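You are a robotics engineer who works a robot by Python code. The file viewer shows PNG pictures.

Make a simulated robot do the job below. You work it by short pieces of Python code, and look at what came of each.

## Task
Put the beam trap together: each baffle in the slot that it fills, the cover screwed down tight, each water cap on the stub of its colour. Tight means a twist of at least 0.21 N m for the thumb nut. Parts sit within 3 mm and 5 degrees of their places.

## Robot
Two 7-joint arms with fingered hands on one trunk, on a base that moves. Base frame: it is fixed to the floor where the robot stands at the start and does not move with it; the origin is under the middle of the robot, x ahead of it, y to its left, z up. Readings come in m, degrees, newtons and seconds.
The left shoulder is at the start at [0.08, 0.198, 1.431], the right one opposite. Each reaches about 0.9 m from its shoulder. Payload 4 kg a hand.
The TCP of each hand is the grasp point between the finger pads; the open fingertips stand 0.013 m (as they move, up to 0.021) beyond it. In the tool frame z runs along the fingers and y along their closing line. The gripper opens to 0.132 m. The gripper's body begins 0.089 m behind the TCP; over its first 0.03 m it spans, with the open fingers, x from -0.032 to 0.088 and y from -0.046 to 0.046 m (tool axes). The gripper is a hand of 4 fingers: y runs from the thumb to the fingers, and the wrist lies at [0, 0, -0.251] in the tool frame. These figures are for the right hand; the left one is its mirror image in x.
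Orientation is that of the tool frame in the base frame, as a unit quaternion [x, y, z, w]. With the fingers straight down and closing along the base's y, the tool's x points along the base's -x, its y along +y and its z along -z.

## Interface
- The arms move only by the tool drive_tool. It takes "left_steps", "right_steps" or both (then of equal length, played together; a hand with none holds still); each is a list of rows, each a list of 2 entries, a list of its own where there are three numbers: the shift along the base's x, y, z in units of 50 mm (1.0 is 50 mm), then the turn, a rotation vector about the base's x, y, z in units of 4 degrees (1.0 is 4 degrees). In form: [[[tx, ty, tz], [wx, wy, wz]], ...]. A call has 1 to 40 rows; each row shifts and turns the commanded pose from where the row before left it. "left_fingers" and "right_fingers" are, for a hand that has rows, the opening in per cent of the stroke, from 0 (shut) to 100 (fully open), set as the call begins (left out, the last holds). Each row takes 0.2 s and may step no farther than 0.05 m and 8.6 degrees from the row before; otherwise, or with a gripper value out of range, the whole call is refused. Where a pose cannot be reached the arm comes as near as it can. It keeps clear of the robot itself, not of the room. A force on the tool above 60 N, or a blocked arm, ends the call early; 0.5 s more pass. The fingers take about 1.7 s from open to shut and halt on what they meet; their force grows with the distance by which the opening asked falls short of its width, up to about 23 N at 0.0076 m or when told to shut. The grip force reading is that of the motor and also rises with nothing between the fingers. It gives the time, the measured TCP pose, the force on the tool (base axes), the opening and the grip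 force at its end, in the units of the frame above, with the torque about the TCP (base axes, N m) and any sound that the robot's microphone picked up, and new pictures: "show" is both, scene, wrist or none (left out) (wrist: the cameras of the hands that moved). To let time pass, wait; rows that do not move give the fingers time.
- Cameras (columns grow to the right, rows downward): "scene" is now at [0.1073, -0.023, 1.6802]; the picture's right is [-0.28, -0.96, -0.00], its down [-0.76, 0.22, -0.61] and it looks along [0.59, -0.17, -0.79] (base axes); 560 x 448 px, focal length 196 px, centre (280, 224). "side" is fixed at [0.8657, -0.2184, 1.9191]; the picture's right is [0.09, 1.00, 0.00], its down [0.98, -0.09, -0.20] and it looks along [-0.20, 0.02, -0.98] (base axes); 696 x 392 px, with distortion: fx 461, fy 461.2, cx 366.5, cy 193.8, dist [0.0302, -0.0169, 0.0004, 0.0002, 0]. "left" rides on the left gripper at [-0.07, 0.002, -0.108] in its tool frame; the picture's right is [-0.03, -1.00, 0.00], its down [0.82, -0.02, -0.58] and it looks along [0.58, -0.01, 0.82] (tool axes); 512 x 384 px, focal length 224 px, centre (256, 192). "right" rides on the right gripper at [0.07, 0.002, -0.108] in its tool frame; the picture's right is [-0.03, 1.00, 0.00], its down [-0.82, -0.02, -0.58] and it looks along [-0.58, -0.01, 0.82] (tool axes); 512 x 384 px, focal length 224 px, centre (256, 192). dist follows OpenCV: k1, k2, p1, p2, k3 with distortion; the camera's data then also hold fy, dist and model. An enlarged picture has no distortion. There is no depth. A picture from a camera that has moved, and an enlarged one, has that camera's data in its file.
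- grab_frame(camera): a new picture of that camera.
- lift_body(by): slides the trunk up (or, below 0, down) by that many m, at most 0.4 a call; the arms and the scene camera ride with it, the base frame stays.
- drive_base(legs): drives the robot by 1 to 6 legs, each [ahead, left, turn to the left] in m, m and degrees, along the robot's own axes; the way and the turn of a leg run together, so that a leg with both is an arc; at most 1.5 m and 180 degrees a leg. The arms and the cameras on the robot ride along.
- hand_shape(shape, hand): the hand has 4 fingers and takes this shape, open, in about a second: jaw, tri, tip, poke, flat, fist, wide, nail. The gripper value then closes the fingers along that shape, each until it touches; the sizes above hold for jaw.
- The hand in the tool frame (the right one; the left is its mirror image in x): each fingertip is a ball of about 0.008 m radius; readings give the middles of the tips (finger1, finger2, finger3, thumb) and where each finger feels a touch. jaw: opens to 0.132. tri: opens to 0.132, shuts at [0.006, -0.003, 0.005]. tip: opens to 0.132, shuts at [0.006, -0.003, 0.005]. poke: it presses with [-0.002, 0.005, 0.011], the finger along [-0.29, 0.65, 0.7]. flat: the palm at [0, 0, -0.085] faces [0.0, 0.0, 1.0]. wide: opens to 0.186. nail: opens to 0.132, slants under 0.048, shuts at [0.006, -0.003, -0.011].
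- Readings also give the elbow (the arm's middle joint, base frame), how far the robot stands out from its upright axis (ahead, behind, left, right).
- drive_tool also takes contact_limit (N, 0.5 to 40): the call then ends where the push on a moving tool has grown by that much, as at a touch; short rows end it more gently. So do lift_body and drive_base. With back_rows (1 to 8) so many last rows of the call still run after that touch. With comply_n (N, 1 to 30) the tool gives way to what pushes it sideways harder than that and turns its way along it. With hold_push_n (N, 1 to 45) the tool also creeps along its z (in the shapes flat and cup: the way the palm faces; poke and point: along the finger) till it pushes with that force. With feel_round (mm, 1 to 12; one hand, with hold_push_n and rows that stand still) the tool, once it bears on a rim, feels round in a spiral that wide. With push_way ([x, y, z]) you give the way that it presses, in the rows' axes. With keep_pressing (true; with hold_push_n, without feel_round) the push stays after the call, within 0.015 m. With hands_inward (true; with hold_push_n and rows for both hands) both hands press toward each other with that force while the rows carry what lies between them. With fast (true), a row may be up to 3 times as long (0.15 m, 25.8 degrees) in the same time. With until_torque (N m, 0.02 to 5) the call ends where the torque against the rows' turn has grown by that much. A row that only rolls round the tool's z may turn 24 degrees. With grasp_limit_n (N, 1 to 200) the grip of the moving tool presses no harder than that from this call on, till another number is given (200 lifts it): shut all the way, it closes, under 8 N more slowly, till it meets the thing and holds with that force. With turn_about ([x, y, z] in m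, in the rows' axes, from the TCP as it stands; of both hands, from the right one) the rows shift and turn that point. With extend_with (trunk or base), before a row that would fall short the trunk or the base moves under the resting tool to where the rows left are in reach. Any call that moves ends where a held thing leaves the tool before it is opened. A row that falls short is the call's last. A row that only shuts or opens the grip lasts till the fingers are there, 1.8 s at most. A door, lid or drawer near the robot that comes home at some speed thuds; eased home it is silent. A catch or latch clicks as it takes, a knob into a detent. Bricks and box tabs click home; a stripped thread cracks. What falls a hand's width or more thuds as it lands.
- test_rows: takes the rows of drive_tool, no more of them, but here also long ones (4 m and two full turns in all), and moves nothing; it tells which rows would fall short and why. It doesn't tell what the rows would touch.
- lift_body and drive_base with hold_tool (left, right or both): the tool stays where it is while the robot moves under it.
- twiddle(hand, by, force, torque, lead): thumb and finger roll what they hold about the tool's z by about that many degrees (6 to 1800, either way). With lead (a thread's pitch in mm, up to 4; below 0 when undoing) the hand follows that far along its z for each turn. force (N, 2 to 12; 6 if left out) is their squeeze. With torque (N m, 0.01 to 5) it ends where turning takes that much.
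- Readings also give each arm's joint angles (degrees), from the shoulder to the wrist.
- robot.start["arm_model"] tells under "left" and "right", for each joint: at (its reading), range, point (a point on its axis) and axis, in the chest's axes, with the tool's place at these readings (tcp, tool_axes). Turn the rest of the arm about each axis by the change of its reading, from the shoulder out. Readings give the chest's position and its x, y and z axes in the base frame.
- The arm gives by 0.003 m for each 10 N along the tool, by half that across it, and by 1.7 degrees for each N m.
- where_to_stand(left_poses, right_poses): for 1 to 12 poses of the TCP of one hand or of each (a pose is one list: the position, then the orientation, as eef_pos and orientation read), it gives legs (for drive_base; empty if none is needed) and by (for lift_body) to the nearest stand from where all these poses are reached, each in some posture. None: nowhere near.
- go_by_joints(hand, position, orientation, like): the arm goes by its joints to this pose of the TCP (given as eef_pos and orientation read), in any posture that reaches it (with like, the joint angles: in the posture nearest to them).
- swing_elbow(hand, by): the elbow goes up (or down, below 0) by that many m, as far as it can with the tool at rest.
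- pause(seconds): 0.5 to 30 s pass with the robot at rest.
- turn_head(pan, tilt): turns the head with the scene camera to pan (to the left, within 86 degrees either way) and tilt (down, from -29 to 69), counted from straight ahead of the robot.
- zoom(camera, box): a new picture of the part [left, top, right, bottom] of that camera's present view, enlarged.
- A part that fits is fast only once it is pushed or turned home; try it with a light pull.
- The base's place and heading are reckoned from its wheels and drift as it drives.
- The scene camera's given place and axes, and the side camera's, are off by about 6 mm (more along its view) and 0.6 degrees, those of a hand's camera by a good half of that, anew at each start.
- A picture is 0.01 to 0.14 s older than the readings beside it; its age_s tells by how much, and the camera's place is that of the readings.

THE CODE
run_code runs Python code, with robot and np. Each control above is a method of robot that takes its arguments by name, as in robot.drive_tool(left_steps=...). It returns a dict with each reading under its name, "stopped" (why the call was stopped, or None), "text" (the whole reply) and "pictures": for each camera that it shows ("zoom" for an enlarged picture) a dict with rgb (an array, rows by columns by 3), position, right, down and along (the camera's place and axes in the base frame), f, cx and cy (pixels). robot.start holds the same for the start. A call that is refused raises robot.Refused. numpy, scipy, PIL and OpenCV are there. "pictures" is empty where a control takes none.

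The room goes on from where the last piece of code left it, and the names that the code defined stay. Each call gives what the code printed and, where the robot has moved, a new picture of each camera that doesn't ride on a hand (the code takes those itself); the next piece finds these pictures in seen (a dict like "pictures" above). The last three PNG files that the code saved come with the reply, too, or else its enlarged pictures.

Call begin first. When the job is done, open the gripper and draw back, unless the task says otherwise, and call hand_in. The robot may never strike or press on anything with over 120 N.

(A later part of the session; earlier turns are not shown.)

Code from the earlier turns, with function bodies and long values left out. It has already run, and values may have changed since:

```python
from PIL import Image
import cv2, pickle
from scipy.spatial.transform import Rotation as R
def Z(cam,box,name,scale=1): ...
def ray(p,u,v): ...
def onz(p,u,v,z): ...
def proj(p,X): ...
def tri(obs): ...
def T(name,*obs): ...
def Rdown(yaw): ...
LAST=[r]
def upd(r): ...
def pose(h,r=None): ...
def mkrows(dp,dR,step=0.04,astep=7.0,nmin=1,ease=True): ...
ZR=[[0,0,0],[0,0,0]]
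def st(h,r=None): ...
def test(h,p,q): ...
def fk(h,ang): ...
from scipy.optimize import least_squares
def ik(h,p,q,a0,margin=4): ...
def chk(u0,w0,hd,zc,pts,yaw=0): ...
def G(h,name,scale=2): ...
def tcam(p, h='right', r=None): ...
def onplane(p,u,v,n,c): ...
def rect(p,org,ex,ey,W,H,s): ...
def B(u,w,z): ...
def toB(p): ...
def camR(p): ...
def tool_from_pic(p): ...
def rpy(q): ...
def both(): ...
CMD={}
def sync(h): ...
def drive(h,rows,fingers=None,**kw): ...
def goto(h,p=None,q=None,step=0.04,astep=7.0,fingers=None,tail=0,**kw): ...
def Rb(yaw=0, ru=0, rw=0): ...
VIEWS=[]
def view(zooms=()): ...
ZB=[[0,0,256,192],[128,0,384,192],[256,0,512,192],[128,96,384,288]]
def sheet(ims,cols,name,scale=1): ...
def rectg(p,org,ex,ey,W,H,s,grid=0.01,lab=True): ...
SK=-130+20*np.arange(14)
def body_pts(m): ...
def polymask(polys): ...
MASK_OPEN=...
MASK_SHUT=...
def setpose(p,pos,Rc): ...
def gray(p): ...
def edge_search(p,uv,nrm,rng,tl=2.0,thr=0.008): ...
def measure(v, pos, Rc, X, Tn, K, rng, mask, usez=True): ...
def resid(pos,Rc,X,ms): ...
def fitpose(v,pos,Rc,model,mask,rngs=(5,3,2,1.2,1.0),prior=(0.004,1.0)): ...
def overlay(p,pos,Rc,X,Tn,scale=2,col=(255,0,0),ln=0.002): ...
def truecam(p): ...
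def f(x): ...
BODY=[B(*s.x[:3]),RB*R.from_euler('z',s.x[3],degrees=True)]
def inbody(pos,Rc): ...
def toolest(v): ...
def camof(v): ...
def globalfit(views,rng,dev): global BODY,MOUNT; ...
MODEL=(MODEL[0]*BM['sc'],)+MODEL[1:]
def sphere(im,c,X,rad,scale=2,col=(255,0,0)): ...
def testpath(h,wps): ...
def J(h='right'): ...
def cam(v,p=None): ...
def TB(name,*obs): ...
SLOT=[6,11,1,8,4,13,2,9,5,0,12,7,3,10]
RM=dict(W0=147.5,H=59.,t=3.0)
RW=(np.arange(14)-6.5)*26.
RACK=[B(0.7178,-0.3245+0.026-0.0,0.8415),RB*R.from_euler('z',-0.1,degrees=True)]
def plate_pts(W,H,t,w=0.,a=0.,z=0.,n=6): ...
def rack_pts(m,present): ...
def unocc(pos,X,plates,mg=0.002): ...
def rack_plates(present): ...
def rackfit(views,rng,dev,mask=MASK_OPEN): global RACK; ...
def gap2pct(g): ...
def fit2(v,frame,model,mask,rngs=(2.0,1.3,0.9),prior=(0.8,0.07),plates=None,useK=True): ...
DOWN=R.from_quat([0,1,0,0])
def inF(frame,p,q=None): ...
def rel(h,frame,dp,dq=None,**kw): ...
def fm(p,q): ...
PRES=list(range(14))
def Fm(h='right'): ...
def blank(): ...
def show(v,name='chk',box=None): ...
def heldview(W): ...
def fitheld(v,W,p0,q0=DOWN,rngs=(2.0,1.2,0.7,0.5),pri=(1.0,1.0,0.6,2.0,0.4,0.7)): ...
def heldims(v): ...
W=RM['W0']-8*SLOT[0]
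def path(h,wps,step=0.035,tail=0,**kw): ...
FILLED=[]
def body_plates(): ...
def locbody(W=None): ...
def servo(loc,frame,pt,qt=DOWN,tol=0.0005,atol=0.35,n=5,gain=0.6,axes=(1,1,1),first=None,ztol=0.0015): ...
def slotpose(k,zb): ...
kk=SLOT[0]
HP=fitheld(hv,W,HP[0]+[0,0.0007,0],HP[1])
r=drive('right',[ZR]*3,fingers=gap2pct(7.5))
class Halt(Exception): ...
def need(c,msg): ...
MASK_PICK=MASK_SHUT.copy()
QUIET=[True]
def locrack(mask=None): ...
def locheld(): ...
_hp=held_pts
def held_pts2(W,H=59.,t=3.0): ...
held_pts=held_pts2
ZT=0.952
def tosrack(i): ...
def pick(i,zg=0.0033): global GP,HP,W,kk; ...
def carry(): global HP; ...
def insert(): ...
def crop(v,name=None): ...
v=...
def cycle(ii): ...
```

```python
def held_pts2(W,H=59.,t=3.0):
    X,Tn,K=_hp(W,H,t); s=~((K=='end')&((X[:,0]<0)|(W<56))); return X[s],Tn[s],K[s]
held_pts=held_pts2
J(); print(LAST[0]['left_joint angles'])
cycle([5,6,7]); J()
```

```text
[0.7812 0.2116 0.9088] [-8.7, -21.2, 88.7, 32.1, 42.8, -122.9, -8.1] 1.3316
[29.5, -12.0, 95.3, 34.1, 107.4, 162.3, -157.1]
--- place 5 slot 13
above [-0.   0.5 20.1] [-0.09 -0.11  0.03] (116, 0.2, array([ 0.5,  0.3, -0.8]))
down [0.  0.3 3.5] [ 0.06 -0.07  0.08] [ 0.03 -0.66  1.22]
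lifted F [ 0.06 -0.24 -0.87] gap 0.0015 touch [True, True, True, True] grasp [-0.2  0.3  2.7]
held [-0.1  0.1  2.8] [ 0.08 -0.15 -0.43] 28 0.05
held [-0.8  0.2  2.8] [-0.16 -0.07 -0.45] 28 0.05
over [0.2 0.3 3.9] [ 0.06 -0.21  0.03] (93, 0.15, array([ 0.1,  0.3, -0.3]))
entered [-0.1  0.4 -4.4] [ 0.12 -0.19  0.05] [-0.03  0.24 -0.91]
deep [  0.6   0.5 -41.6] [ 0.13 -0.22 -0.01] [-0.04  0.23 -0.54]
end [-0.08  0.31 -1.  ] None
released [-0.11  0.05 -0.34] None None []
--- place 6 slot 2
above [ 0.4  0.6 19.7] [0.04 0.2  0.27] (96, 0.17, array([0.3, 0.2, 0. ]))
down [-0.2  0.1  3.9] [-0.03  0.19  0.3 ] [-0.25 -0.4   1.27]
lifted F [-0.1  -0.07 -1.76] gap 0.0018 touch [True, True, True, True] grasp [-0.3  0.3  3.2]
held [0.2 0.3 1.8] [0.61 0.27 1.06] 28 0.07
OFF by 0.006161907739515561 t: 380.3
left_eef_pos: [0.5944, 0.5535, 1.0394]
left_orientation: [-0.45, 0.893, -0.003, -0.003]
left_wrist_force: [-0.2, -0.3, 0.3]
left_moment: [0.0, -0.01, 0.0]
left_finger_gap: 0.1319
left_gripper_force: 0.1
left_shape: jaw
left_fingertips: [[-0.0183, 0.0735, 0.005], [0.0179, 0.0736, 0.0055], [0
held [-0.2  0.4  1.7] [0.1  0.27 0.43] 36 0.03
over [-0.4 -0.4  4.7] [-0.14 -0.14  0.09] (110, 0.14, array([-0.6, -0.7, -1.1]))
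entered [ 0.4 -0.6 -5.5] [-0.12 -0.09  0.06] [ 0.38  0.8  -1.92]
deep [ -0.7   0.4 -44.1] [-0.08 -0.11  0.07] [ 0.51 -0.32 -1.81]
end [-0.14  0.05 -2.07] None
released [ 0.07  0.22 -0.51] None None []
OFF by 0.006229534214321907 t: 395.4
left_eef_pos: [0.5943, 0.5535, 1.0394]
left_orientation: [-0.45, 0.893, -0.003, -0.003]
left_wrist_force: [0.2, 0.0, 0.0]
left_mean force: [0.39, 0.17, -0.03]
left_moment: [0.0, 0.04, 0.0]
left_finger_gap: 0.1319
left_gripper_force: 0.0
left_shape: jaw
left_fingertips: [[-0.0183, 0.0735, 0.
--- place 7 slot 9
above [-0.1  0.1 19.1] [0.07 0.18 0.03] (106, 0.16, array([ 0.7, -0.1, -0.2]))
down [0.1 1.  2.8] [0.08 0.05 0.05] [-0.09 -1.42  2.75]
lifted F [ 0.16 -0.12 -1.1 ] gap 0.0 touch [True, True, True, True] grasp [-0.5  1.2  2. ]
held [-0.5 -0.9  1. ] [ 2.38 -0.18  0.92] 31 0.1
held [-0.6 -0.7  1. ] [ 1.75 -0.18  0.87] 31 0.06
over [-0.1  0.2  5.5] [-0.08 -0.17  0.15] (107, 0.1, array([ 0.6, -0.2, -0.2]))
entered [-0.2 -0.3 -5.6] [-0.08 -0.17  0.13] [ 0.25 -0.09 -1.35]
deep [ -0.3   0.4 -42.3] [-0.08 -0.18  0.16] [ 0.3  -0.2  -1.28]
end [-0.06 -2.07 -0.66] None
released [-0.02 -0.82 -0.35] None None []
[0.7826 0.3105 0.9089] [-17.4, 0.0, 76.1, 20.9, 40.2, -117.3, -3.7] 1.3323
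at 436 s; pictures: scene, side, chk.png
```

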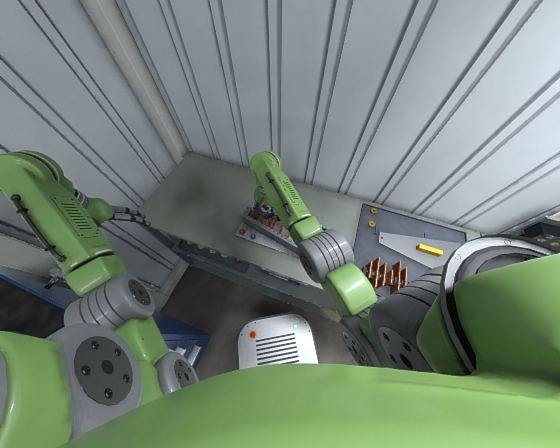

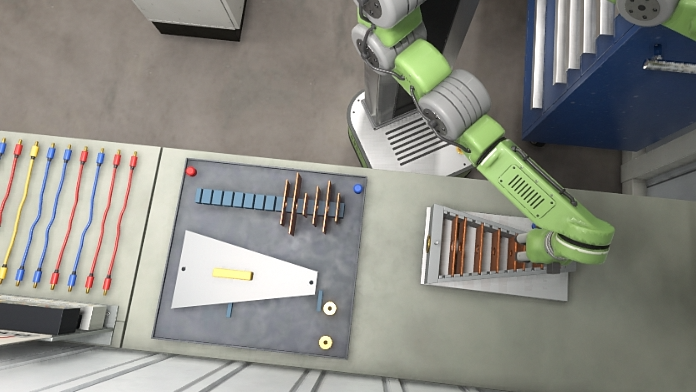

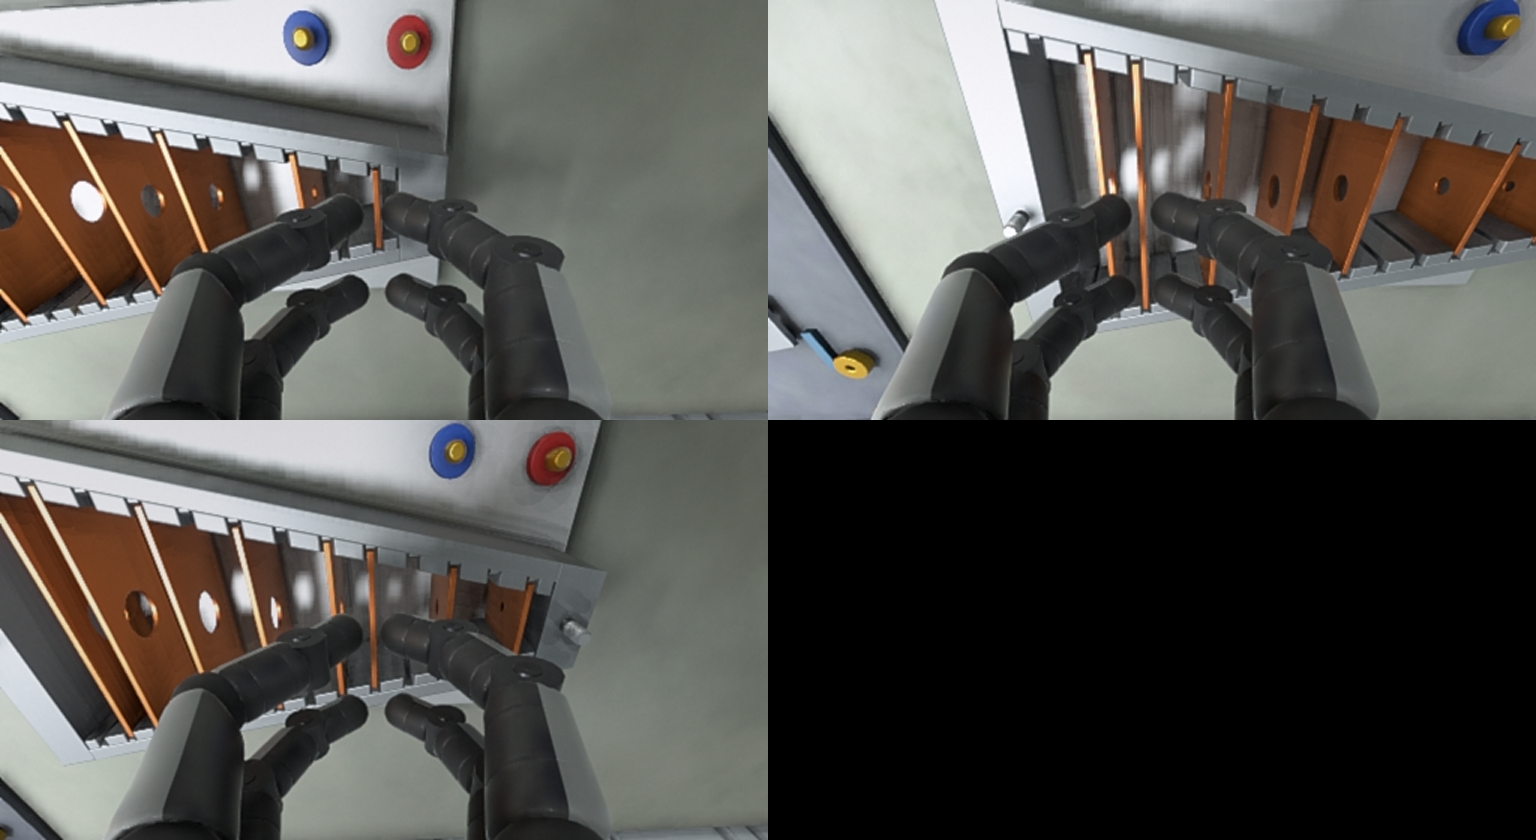

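```python
def drive(h,rows,fingers=None,**kw):
    a={h+'_steps':rows}
    if fingers is not None: a[h+'_fingers']=float(fingers)
    r=upd(robot.drive_tool(**a,**kw))
    if r['stopped'] or any(k in kw for k in('hold_push_n','comply_n','until_torque')):
        if r['stopped']: print('STOPPED:',r['stopped'])
        sync(h)
    else:
        p,q=CMD[h]
        for t,w in rows:
            p=p+np.array(t)*0.05; q=R.from_rotvec(np.array(w)*4,degrees=True)*q
        pm,qm=pose(h); e=np.linalg.norm(pm-p)
        if e>0.008: print('OFF by',round(e,4))
        CMD[h]=(pm if e>0.003 else 0.7*p+0.3*pm, qm if (qm*q.inv()).magnitude()>0.012 else q)
    return r
sync('right')
cycle([8,9]); J()
```

```text
--- place 8 slot 5
above [ 0.4 -0.4 20.5] [ 0.11  0.04 -0.03] (79, 0.13, array([0.4, 0.2, 0.3]))
down [0.9 0.8 3.4] [ 0.21  0.01 -0.03] [-0.46 -1.08  1.89]
lifted F [-0.13  0.02 -1.48] gap 0.0003 touch [True, True, True, True] grasp [0.4 0.6 3.6]
held [ 0.6 -0.5  3.3] [1.86 0.07 0.54] 35 0.13
held [ 0.4 -0.2  3.3] [1.39 0.1  0.17] 31 0.08
over [ 0.5 -0.2  4.9] [ 0.05 -0.07  0.25] (127, 0.16, array([-0.4, -1. , -0.8]))
entered [-0.4 -0.  -5.1] [0.   0.02 0.24] [ 0.33  0.18 -1.75]
deep [  1.   -0.1 -45.3] [ 0.04 -0.05  0.2 ] [-0.26  0.1  -1.2 ]
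end [ 0.24  0.98 -1.34] None
released [ 0.19  0.28 -0.56] None None []
--- place 9 slot 0
above [ 0.  -0.  21.8] [ 0.19  0.09 -0.12] (72, 0.15, array([-0.1,  0.7,  0.1]))
down [-0.  -0.4  3. ] [ 0.25  0.1  -0.05] [-0.33 -0.84  2.47]
lifted F [ 0.04 -0.16 -2.09] gap 0.0006 touch [True, True, True, True] grasp [0.8 0.5 2.7]
held [ 0.6 -0.8  2.7] [1.58 0.17 1.04] 19 0.08
held [ 0.1 -0.9  2.7] [2.17 0.27 1.  ] 22 0.05
over [-0.   0.3  5.5] [ 0.07  0.32 -0.2 ] (100, 0.17, array([-0.6, -0.9, -0.8]))
entered [ 0.1 -0.4 -7.1] [ 0.14  0.34 -0.3 ] [ 0.25  1.11 -2.1 ]
deep [  0.2   0.2 -39.1] [ 0.06  0.26 -0.41] [ 0.1   1.67 -2.05]
end [-2.62  1.39 -0.78] None
released [-0.48  0.3  -0.58] None None []
[0.7804 0.1316 0.9077] [2.5, -34.3, 89.5, 47.7, 48.0, -128.1, -16.6] 1.3309
at 514 s; pictures: scene, side, chk.png
```

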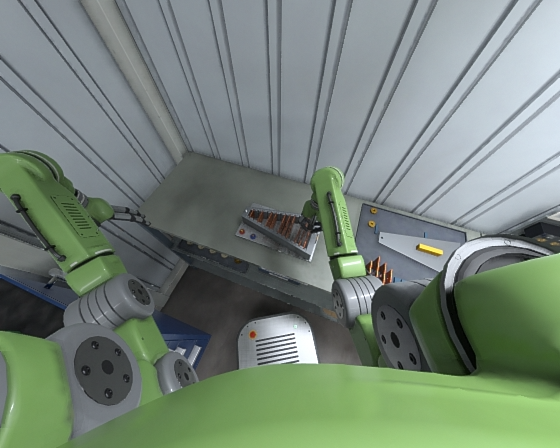

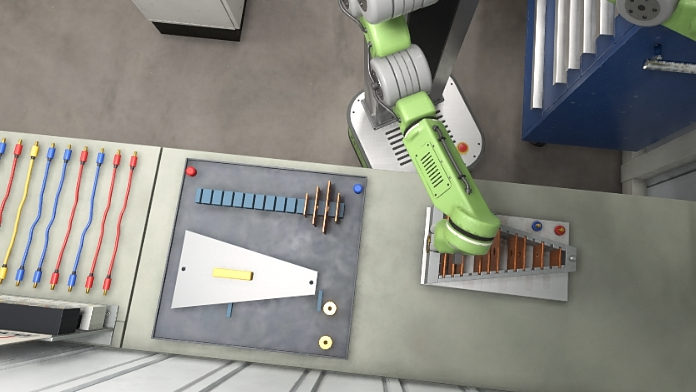

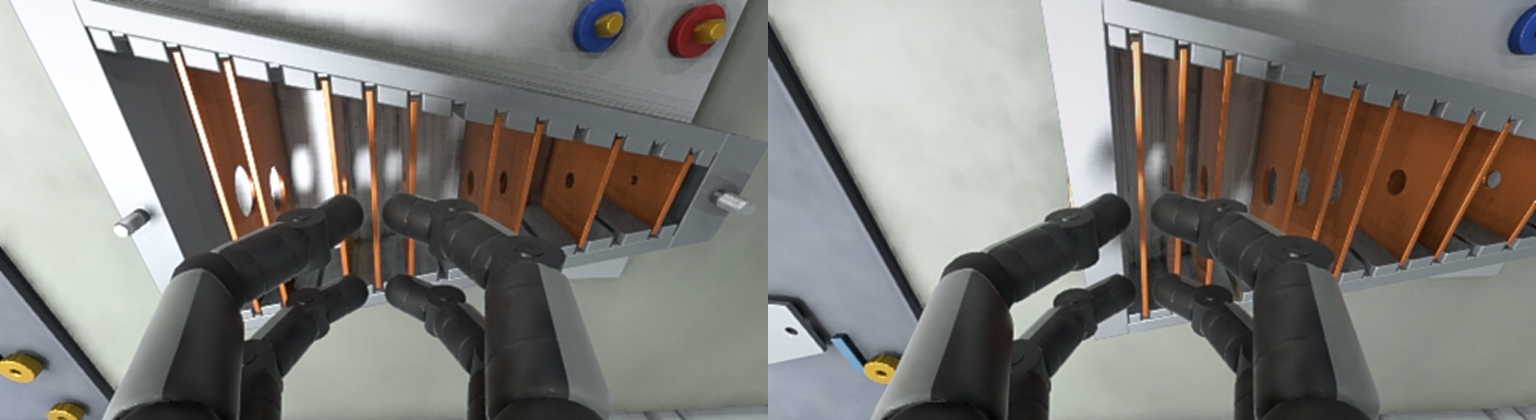

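```python
r=upd(robot.lift_body(by=0.025)); sync('right'); sync('left'); J()
qt=inF(RACK,[0,0,0])[1]
for i in (10,13):
    print(testpath('right',[(B(0.84,0.06,0.92),qt),(B(0.84,-0.1,0.91),qt),(B(0.78,-0.299+RW[i]/1000,0.885),qt),inF(RACK,[0,RW[i]/1000,0.035]),inF(RACK,[0,RW[i]/1000,0.003])]))
_pick=pick
def pick(i,zg=0.0033):
    J(); return _pick(i,zg)
cycle([10,11]); J()
```

```text
[0.7819 0.1294 0.9321] [2.6, -32.4, 85.1, 52.6, 50.6, -132.0, -14.0] 1.3526
every row is in reach
right 
every row is in reach
right 
--- place 10 slot 12
[ 0.7188 -0.2072  0.8784] [61.0, -41.7, 70.8, 73.8, 46.4, -128.7, -75.1] 1.3513
above [-0.2  0.7 20.2] [-0.08 -0.17  0.27] (49, 0.19, array([ 0.7, -0.1,  0.5]))
down [1.1 0.4 2.5] [ 0.07 -0.2   0.34] [-0.69 -1.84  3.25]
lifted F [ 0.38 -0.04 -1.13] gap 0.0 touch [True, True, True, True] grasp [0.5 0.2 1.1]
held [ 1.1 -0.3  1.2] [ 0.69 -0.25  0.85] 24 0.04
held [ 1.  -0.1  1.2] [ 0.4  -0.22  0.66] 24 0.05
over [ 0.1 -0.4  4.3] [ 0.07 -0.22  0.11] (92, 0.12, array([ 0.1, -0.5, -0.7]))
entered [-1.  -0.7 -5.7] [ 0.18 -0.41  0.11] [1.03 0.16 0.08]
deep [ -0.2  -0.7 -38.8] [ 0.04 -0.23  0.09] [ 0.31  0.67 -0.4 ]
end [0.72 2.45 0.01] None
released [-0.03  1.13 -0.01] None None []
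--- place 11 slot 7
[ 0.7198 -0.1862  0.8776] [57.0, -46.7, 75.7, 72.6, 44.8, -126.6, -72.4] 1.3479
above [ 0.4  0.  21.4] [-0.2  -0.09  0.19] (35, 0.25, array([-0. ,  0.3, -0.3]))
down [ 0.7 -0.3  3.1] [-0.08 -0.04  0.15] [-0.05 -1.18  2.47]
lifted F [ 0.17 -0.09 -1.46] gap 0.0004 touch [True, True, True, True] grasp [0.2 0.  2.1]
held [ 0.2 -0.6  0.7] [ 1.48 -0.14  0.43] 30 0.14
held [ 0.1 -0.1  0.5] [ 0.04 -0.13  0.04] 34 0.05
over [-0.4 -0.1  4.5] [ 0.18 -0.01  0.24] (120, 0.1, array([-0.6, -0.4, -0.7]))
entered [-0.6  0.6 -5.4] [0.18 0.05 0.21] [-0.08 -0.19 -1.58]
deep [ -0.5   0.1 -41.8] [ 0.27 -0.07  0.19] [ 3.43 -0.32  0.03]
end [ 3.1  -0.76 -0.65] None
released [ 0.61 -0.19 -0.31] None None []
[0.7796 0.27   0.9069] [-14.5, -7.5, 73.9, 32.7, 42.3, -122.4, -3.0] 1.3473
at 595 s; pictures: scene, side, chk.png
```

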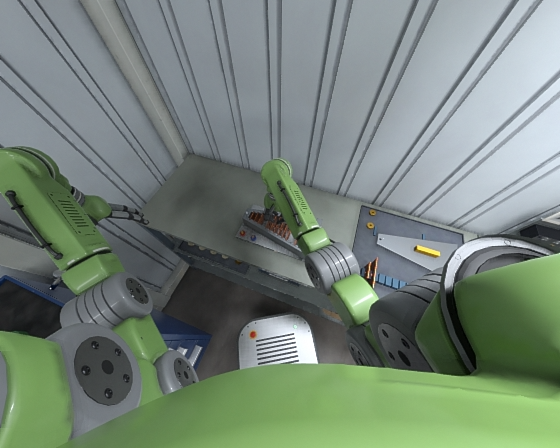

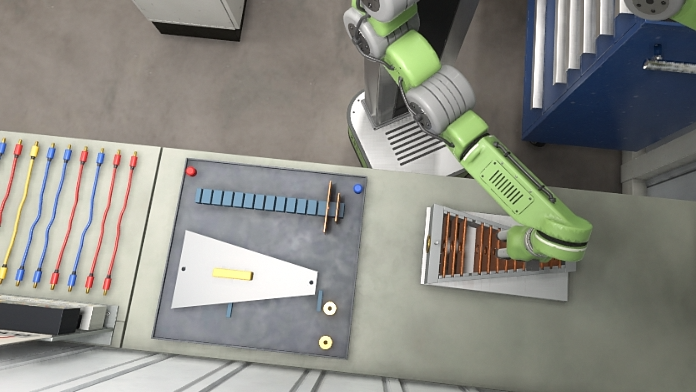

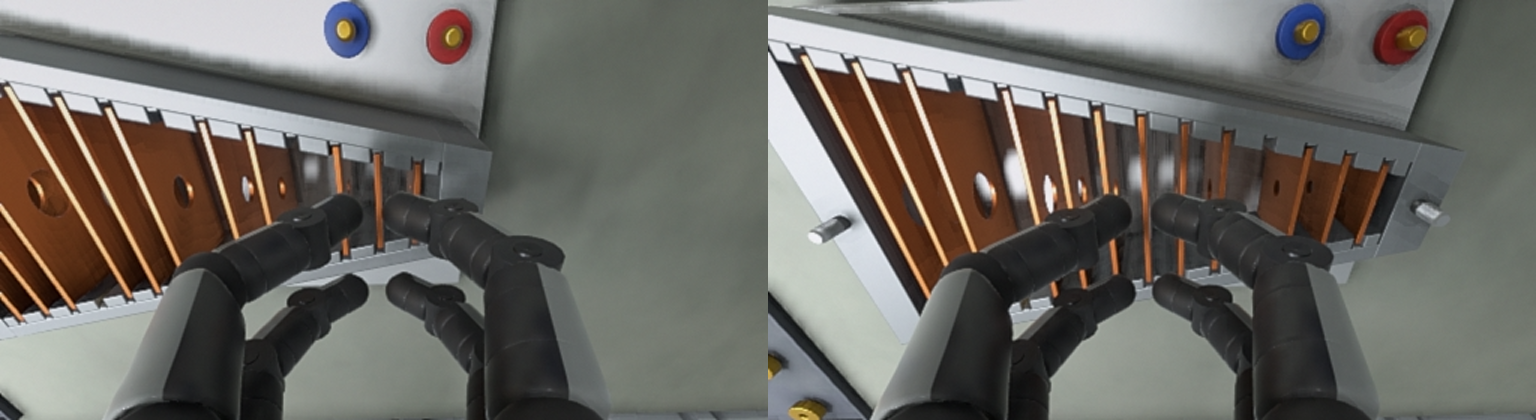

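```python
r=upd(robot.lift_body(by=0.02)); sync('right'); sync('left'); J()
cycle([12,13]); J()
```

```text
[0.781  0.2713 0.9278] [-14.5, -7.3, 73.6, 32.5, 41.9, -121.7, -3.4] 1.3698
--- place 12 slot 3
[ 0.7179 -0.1564  0.8769] [52.2, -49.4, 74.8, 72.8, 42.1, -121.3, -70.3] 1.3674
above [-0.  -0.6 20.3] [ 0.24 -0.03  0.25] (20, 0.22, array([ 0.3,  0.3, -0. ]))
down [ 0.3 -0.7  4.1] [ 0.35 -0.05  0.27] [ 0.13 -0.34  0.66]
lifted F [ 0.04  0.16 -1.94] gap 0.0009 touch [True, True, True, True] grasp [-0.   0.2  3.7]
held [ 0.  -0.2  2.8] [ 1.46 -0.06  0.7 ] 32 0.07
held [-0.2 -0.1  2.7] [ 1.12 -0.07  0.46] 33 0.05
over [ 0.3 -0.6  5.6] [ 0.1  -0.14  0.27] (119, 0.13, array([-0.2, -1. ,  0.3]))
entered [-0.7  0.8 -6.3] [ 0.03 -0.2   0.23] [ 0.14 -0.33 -2.12]
deep [ -0.   -0.4 -44. ] [ 0.05 -0.16  0.19] [ 0.47  0.71 -1.23]
end [ 0.03  0.04 -1.62] None
released [-0.11  0.03 -0.62] None None []
--- place 13 slot 10
[ 0.719  -0.1313  0.8772] [47.2, -42.1, 59.1, 86.6, 47.3, -129.9, -60.3] 1.3666
above [-0.1  0.5 20.4] [ 0.16 -0.23  0.17] (22, 0.13, array([-0.2,  0.7, -0.2]))
down [-0.7  1.4  3.8] [ 0.11 -0.25  0.16] [-0.21 -0.19  0.17]
lifted F [-0.04 -0.01 -1.18] gap 0.0 touch [True, True, True, True] grasp [-1.1  0.8  3. ]
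held [-0.8 -0.1  2.3] [ 1.29 -0.47  0.58] 24 0.06
held [-1.  -0.1  2.3] [ 1.95 -0.47  0.41] 27 0.08
over [ 0.4 -0.3  6.4] [-0.19  0.06  0.21] (101, 0.07, array([ 0.7, -0.8, -0.6]))
entered [ 0.7  0.6 -6.6] [-0.22  0.07  0.19] [-0.66  0.07 -0.94]
deep [  0.8   0.5 -43.3] [-0.16  0.05  0.22] [-0.34 -0.12 -0.73]
end [ 0.18  0.1  -1.04] None
released [ 0.09  0.31 -0.44] None None []
[0.784  0.3319 0.9059] [-18.9, 7.4, 53.5, 37.5, 41.2, -119.2, -0.7] 1.366
at 671 s; pictures: scene, side, chk.png
```

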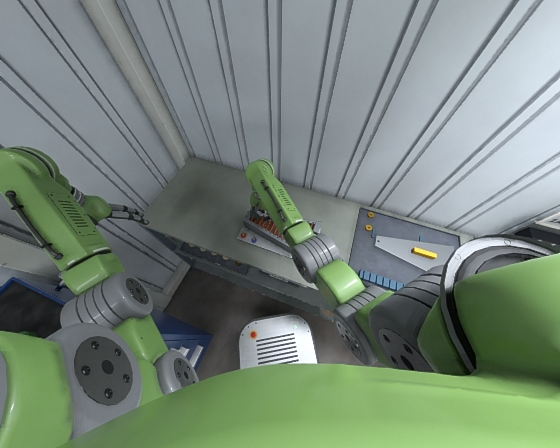

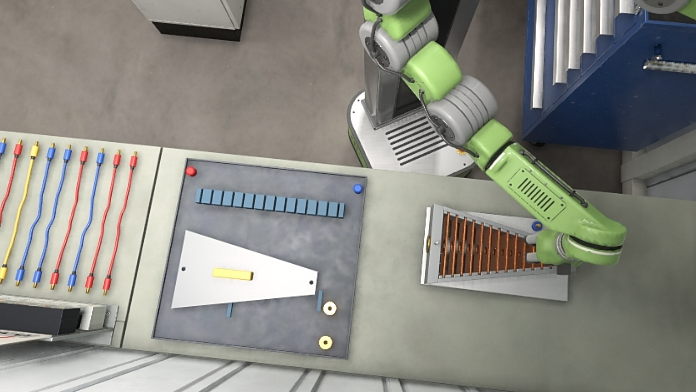

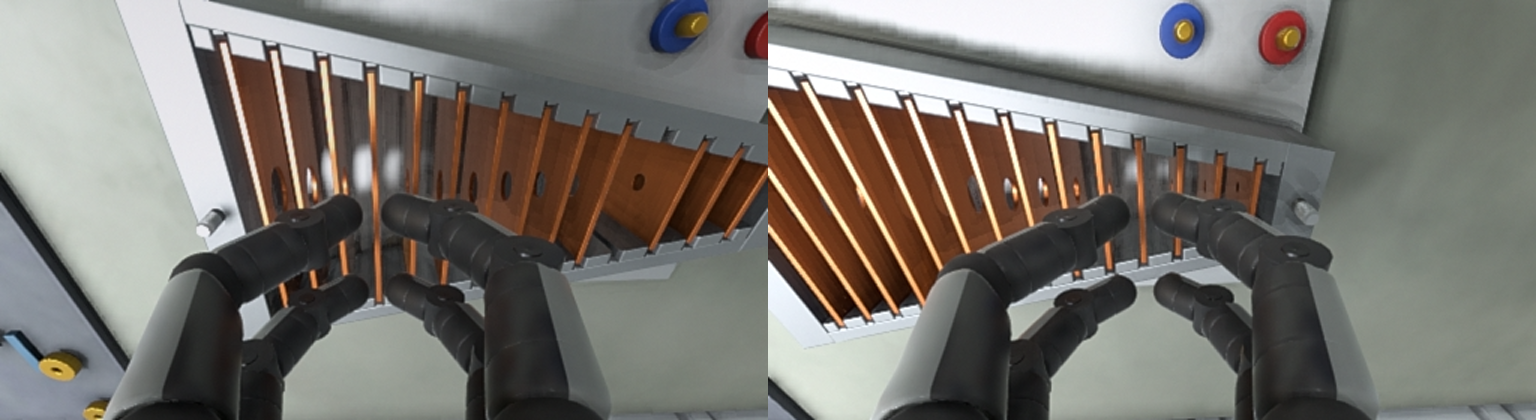

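```python
CV=[]
def locb(mask=MASK_OPEN,zb=ZB):
    v=view(zb); p,q=fit2(v,BODY,MODEL,mask,plates=body_plates(),prior=(1.0,0.07)); return p,q,v
goto('right',*inF(BODY,[0,0.07,0.075]),fingers=100)
for s in (0.13,0.05,-0.04,-0.12):
    goto('right',*inF(BODY,[-0.005,s,0.07]),tail=3); p,q,v=locb(); CV.append(v)
out=[]
for k in range(14):
    X,Tn,K=plate_pts(RM['W0']-8*k,59,3.0,SK[k],n=8); s_=K!='vert'; X,Tn=X[s_],Tn[s_]; x=np.array([0,0,-1.,0,0])
    def mv(x): return X+x[:3]*1e-3+np.outer(X[:,0],[0,np.radians(x[3]),np.radians(x[4])])
    for rng in (1.5,1.0):
        MS=[measure(v,*v['fit'],mv(x),Tn,None,rng,MASK_OPEN) for v in CV]
        s=least_squares(lambda x:np.r_[np.concatenate([resid(*v['fit'],mv(x),m) for v,m in zip(CV,MS) if len(m[0])]),x*0.05],x,loss='soft_l1',f_scale=0.3); x=s.x
    print(k,np.round(x,2),len(s.fun))
Image.fromarray(cv2.resize(CV[1]['p']['rgb'][:300],None,fx=2,fy=2,interpolation=cv2.INTER_CUBIC)).save('chk.png')
sheet([CV[0]['z'][1]['rgb'],CV[1]['z'][2]['rgb'],CV[0]['z'][3]['rgb'],CV[3]['z'][3]['rgb']],2,'sheet',1.5)
```

```text
0 [ 0.56  0.09 -1.09 -0.17  0.12] 57
1 [-0.34  0.23 -0.99 -0.    0.14] 61
2 [-0.46 -0.02 -0.92 -0.09  0.16] 65
3 [ 0.16 -0.18 -0.92 -0.13  0.09] 65
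4 [-0.52  0.43 -1.04 -0.    0.05] 76
5 [ 0.04 -0.13 -1.02  0.05  0.07] 76
6 [ 0.57  0.06 -0.99  0.4   0.16] 63
7 [-0.37 -0.14 -0.93  0.31  0.16] 64
8 [-0.36 -0.32 -0.97 -0.1   0.07] 75
9 [-0.28 -0.14 -1.06 -0.2   0.11] 81
10 [ 0.02  0.13 -1.18  0.18 -0.1 ] 74
11 [-0.37  0.31 -1.08 -0.12 -0.34] 67
12 [-0.63  0.21 -0.91  0.48 -0.91] 61
Traceback (most recent call last):
  File "code39", line 12, in <module>
    MS=[measure(v,*v['fit'],mv(x),Tn,None,rng,MASK_OPEN) for v in CV]
        ~~~~~~~^^^^^^^^^^^^^^^^^^^^^^^^^^^^^^^^^^^^^^^^^
  File "code18", line 67, in measure
    return [np.concatenate([o[i] for o in out]) for i in range(3)]
            ~~~~~~~~~~~~~~^^^^^^^^^^^^^^^^^^^^^
ValueError: need at least one array to concatenate
at 678 s; pictures: scene, side, 1764_zoom.png, 1765_zoom.png, 1766_zoom.png
```

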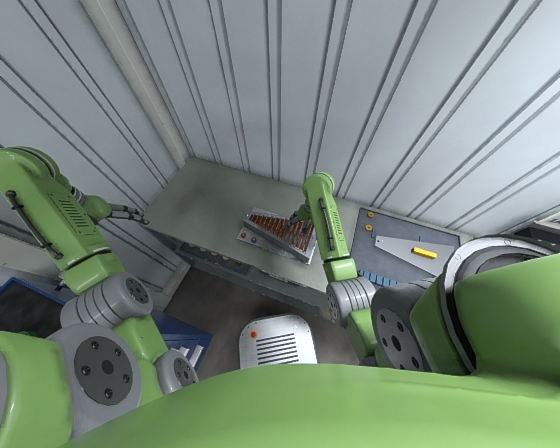

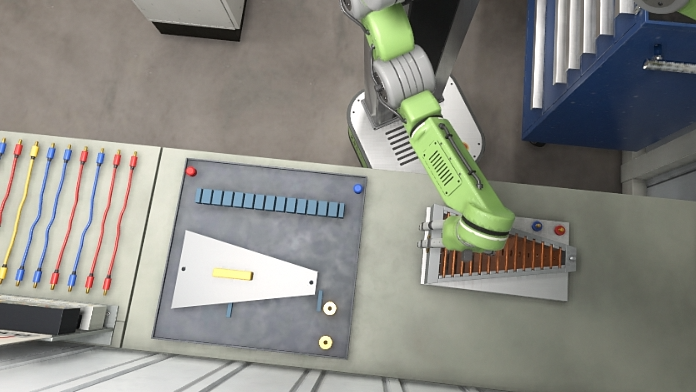

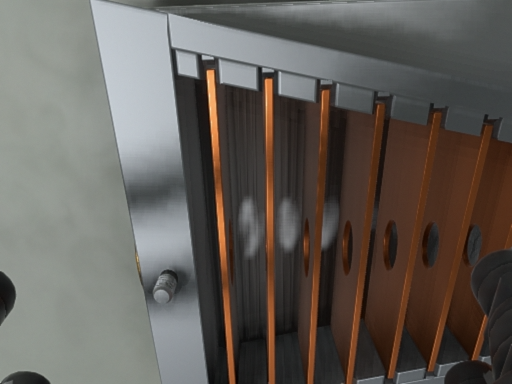

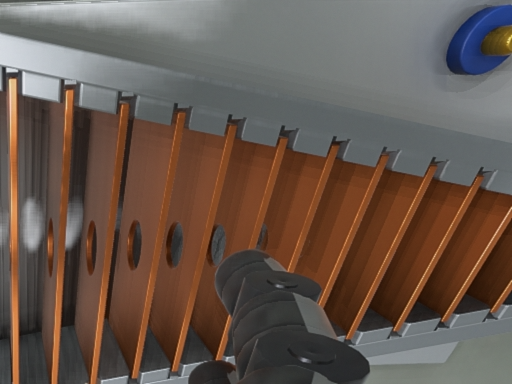

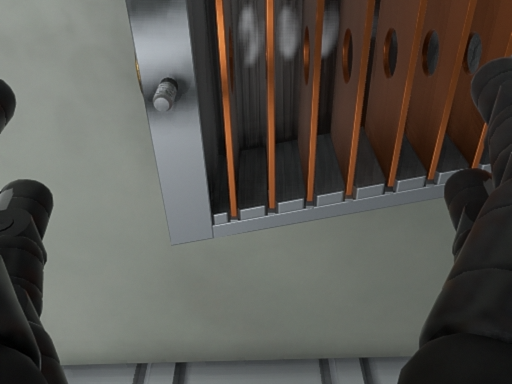

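```python
_measure=measure
def measure(*a,**k):
    try: return _measure(*a,**k)
    except ValueError: return [np.zeros(0,int),np.zeros((0,2)),np.zeros((0,2))]
k=13; X,Tn,K=plate_pts(RM['W0']-8*k,59,3.0,SK[k],n=8); s_=K!='vert'; X,Tn=X[s_],Tn[s_]; x=np.array([0,0,-1.,0,0])
for rng in (1.5,1.0):
    MS=[measure(v,*v['fit'],mv(x),Tn,None,rng,MASK_OPEN) for v in CV]
    s=least_squares(lambda x:np.r_[np.concatenate([resid(*v['fit'],mv(x),m) for v,m in zip(CV,MS) if len(m[0])]),x*0.05],x,loss='soft_l1',f_scale=0.3); x=s.x
print(k,np.round(x,2),len(s.fun))
sheet([CV[0]['z'][1]['rgb'],CV[1]['z'][2]['rgb'],VIEWS[0]['z'][0]['rgb'],VIEWS[7]['z'][3]['rgb']],2,'sheet',1.5)
```

```text
13 [ 0.54  0.3  -0.76  0.16 -0.26] 65
at 678 s; pictures: sheet.png
```

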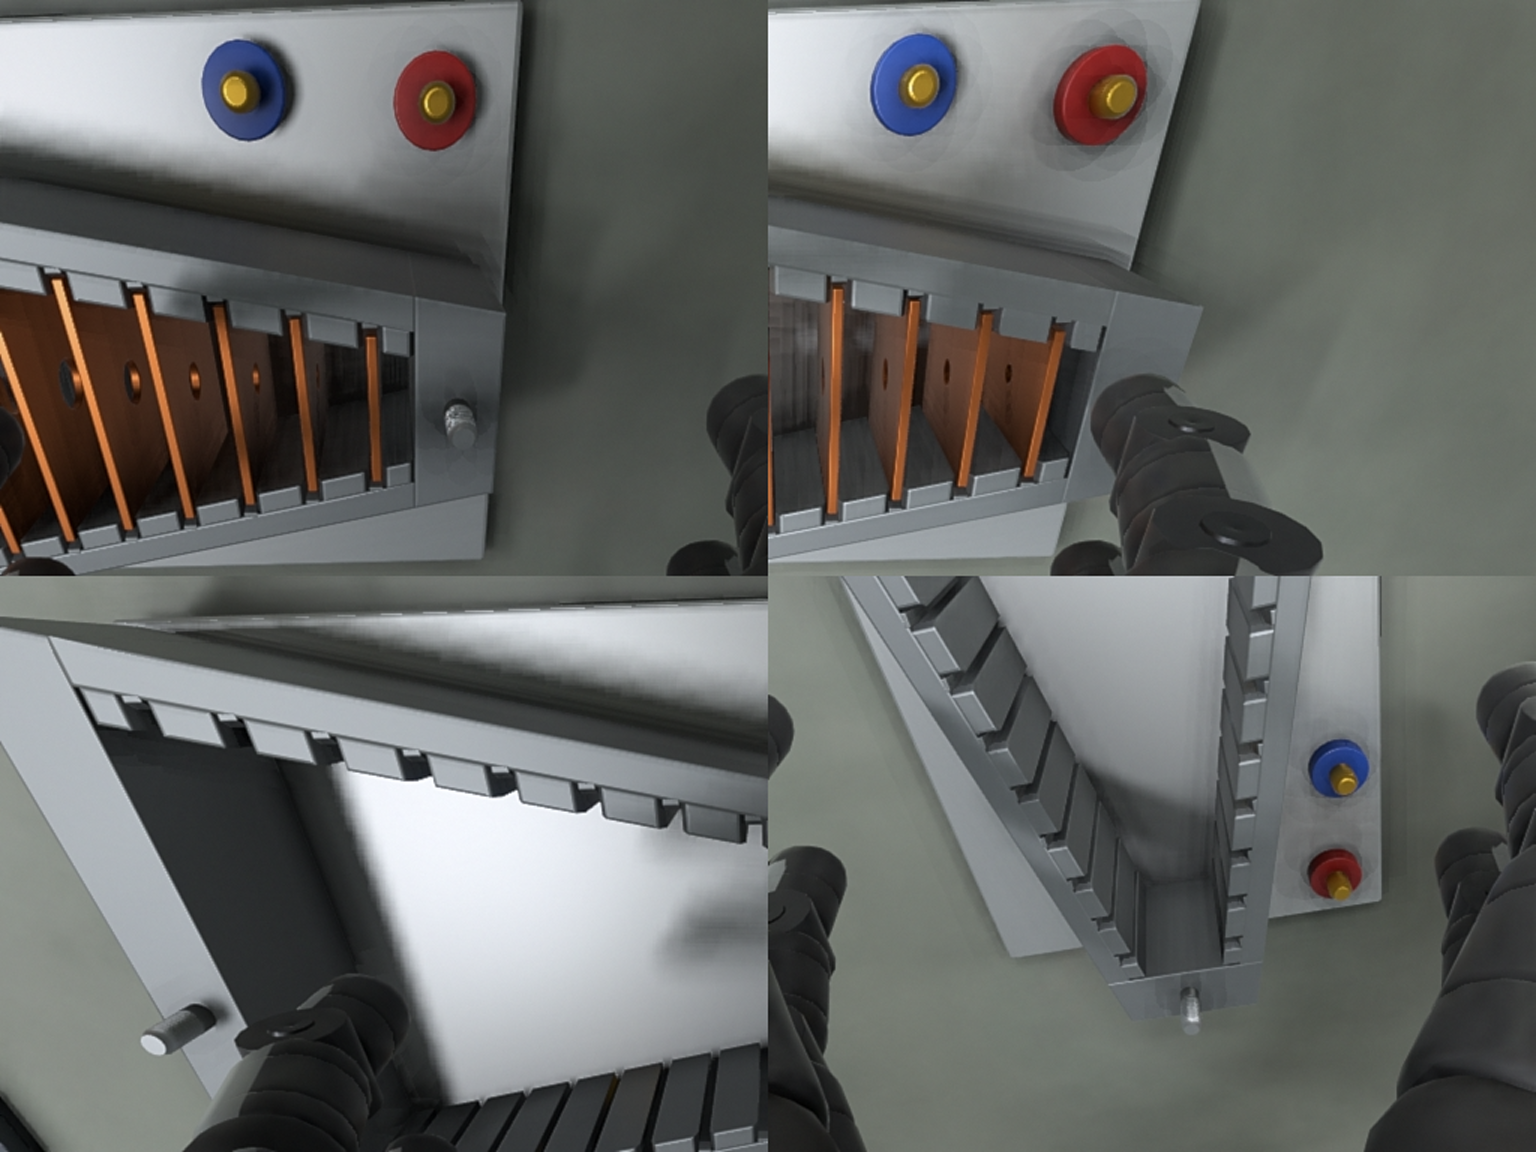

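```python
def zc(v,i): return setpose(v['z'][i] if i is not None else v['p'],*v['fit'])
c0,c1,c2,c3=zc(CV[0],1),zc(CV[1],2),zc(VIEWS[0],0),zc(VIEWS[7],3); c4=zc(CV[3],1)
def TT(name,*obs):
    X,e=tri(obs); print(name,np.round(X*1000,1),np.array(e).ravel()); return X
k=1.5
TT('blue stub top',(c0,236/k,90/k),(c1,(922-768)/k,86/k),(c3,(1347-768)/k,(786-576)/k))
TT('red stub top',(c0,437/k,102/k),(c1,(1121-768)/k,97/k),(c3,(1342-768)/k,(892-576)/k))
TT('blue collar top',(c0,245/k,90/k),(c1,(915-768)/k,84/k),(c3,(1340-768)/k,(770-576)/k))
TT('red collar top',(c0,435/k,100/k),(c1,(1103-768)/k,95/k),(c3,(1336-768)/k,(876-576)/k))
TT('narrow stud top',(c0,462/k,434/k),(c3,(1192-768)/k,(1028-576)/k))
TT('wide stud top',(c2,153/k,(1044-576)/k),(c4,162,297))
print('collar dia',np.linalg.norm(onz(c0,435/k,51/k,-0.054)-onz(c0,435/k,150/k,-0.054)),'stub dia',np.linalg.norm(onz(c0,437/k,82/k,-0.04)-onz(c0,437/k,123/k,-0.04)))
qt=Rb()
r=path('right',[(B(0.84,0.06,0.93),qt),(B(0.86,-0.15,0.92),qt),(B(0.88,-0.20,0.90),qt)],tail=3); J()
KV=[view(ZB)]
for wp in [(0.88,-0.29,0.90),(0.88,-0.38,0.90)]:
    print(testpath('right',[(B(*wp),qt)])); goto('right',B(*wp),qt,tail=3); J(); KV.append(view(ZB))
sheet([cv2.resize(v['p']['rgb'][:300],None,fx=1.5,fy=1.5,interpolation=cv2.INTER_CUBIC) for v in KV],2,'sheet')
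```

```text
blue stub top [-76.1  95.1 -42.6] [ 0.2  0.6  0.  -0.3  0.2 -0.1]
red stub top [-72.  150.1 -43.1] [ 0.3  0.1 -0.7 -0.3 -0.1  0.3]
blue collar top [-76.4  95.4 -56.2] [ 0.3 -0.2 -0.5  0.3  0.1  0.2]
red collar top [-72.3 150.2 -55.5] [ 0.2  0.2 -0.3  0.   0.1  0. ]
narrow stud top [ -0.5 153.9  18.1] [ 0.4  1.4  0.8 -0.6]
wide stud top [  -0.3 -153.8   19.3] [ 0.1  0.4 -0.  -0.4]
collar dia 0.02338926812663733 stub dia 0.009133049313663814
[ 0.8783 -0.1984  0.8996] [49.3, -2.6, 53.0, 52.4, 46.7, -129.1, -63.1] 1.3669
every row is in reach
right 
[ 0.8824 -0.2893  0.8995] [59.2, 8.9, 45.2, 46.3, 44.3, -125.2, -75.5] 1.3669
every row is in reach
right 
[ 0.879  -0.3794  0.8999] [67.7, 24.1, 34.0, 37.9, 40.3, -118.5, -87.9] 1.3676
at 686 s; pictures: scene, side, sheet.png
```

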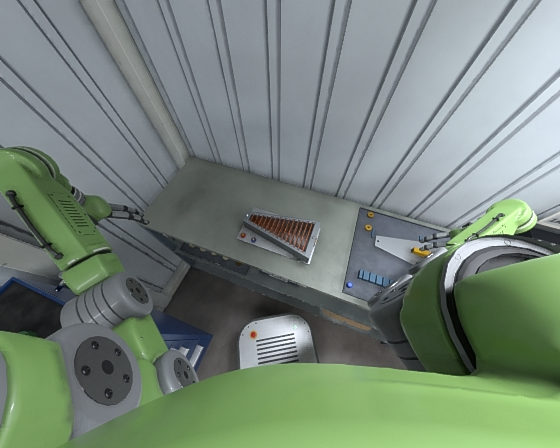

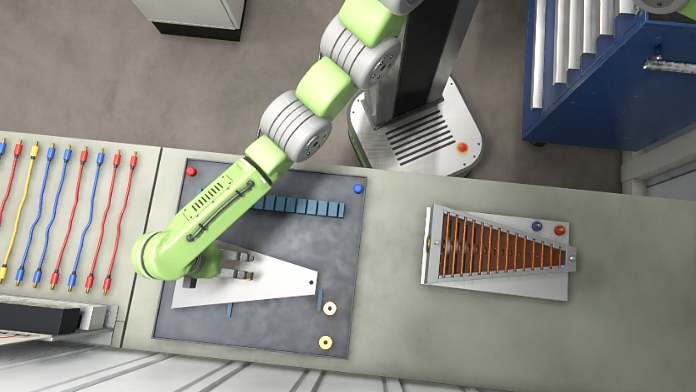

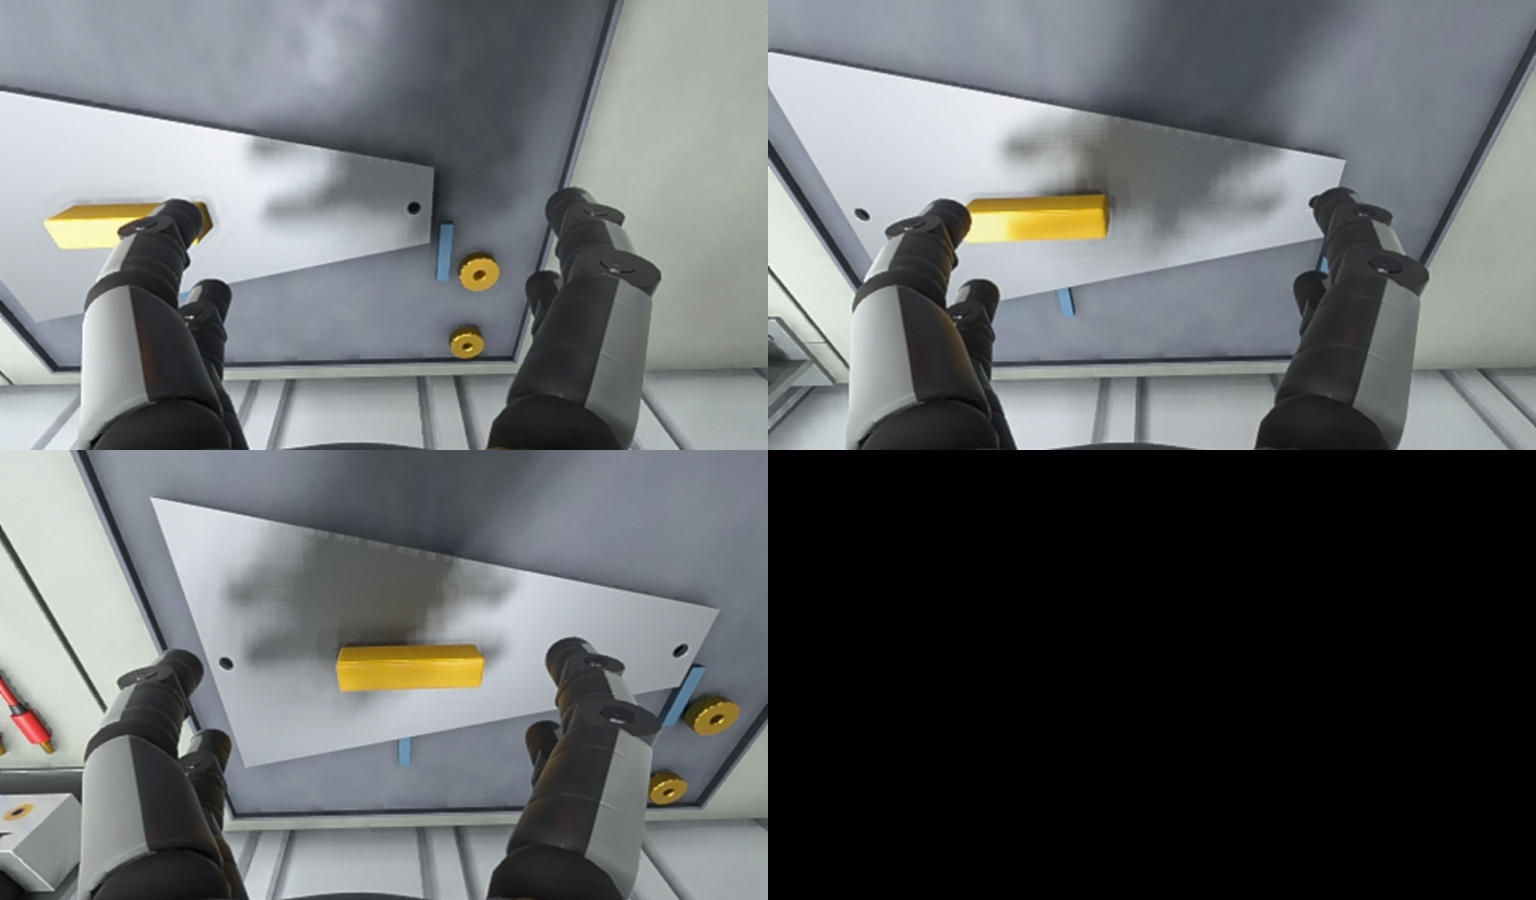

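```python
cs=[cam(v) for v in KV]; k=1.5
def TB(name,*obs):
    X,e=tri(obs); print(name,np.round(toB(X)*1000,1),np.array(e).ravel()); return toB(X)
hn=TB('hole narrow',(cs[0],414/k,208/k),(cs[2],681/k,200.5/k))
hw=TB('hole wide',(cs[1],94/k,214/k),(cs[2],226/k,213.5/k))
TB('corner narrow near',(cs[0],434/k,167/k),(cs[1],578/k,160/k),(cs[2],720/k,159/k))
TB('corner wide far',(cs[0],36/k,322/k),(cs[2],246/k,318/k))
TB('handle top wide near',(cs[0],44/k,220/k),(cs[2],336/k,212/k))
TB('handle top narrow far',(cs[1],340/k,237/k),(cs[2],483/k,236/k))
TB('nut1',(cs[0],480/k,274/k),(cs[2],716/k,268/k)); TB('nut2',(cs[0],467/k,345/k),(cs[2],671/k,341/k))
TB('bar',(cs[1],301/k,316/k),(cs[2],405/k,315/k))
Z('right',[200,100,340,220],'z1',1.5); Z('right',[400,90,512,250],'z2',1.5); Z('right',[120,110,180,170],'z3',1);
```

```text
hole narrow [ 898.5 -174.2  795.5] [ 0.   0.5  0.1 -0.5]
hole wide [ 898.  -485.   795.2] [-0.  -0.2  0.   0.2]
corner narrow near [ 872.3 -161.9  794.7] [-0.1  1.3  0.5 -1.2 -0.2 -0.2]
corner wide far [ 989.4 -495.4  797.6] [-0.   0.6  0.  -0.6]
handle top wide near [ 888.1 -404.8  820.5] [ 0.2  0.6 -0.  -0.6]
handle top narrow far [ 907.2 -313.5  823.1] [-0.  -0.3 -0.   0.3]
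nut1 [ 953.9 -121.8  796.5] [ 0.   0.4  0.  -0.4]
nut2 [1028.2 -124.3  799.9] [ 0.   0.5 -0.1 -0.5]
bar [ 998.1 -360.7  790.9] [ 0.  -0.2  0.   0.2]
at 686 s; pictures: z1.png, z2.png, z3.png
```

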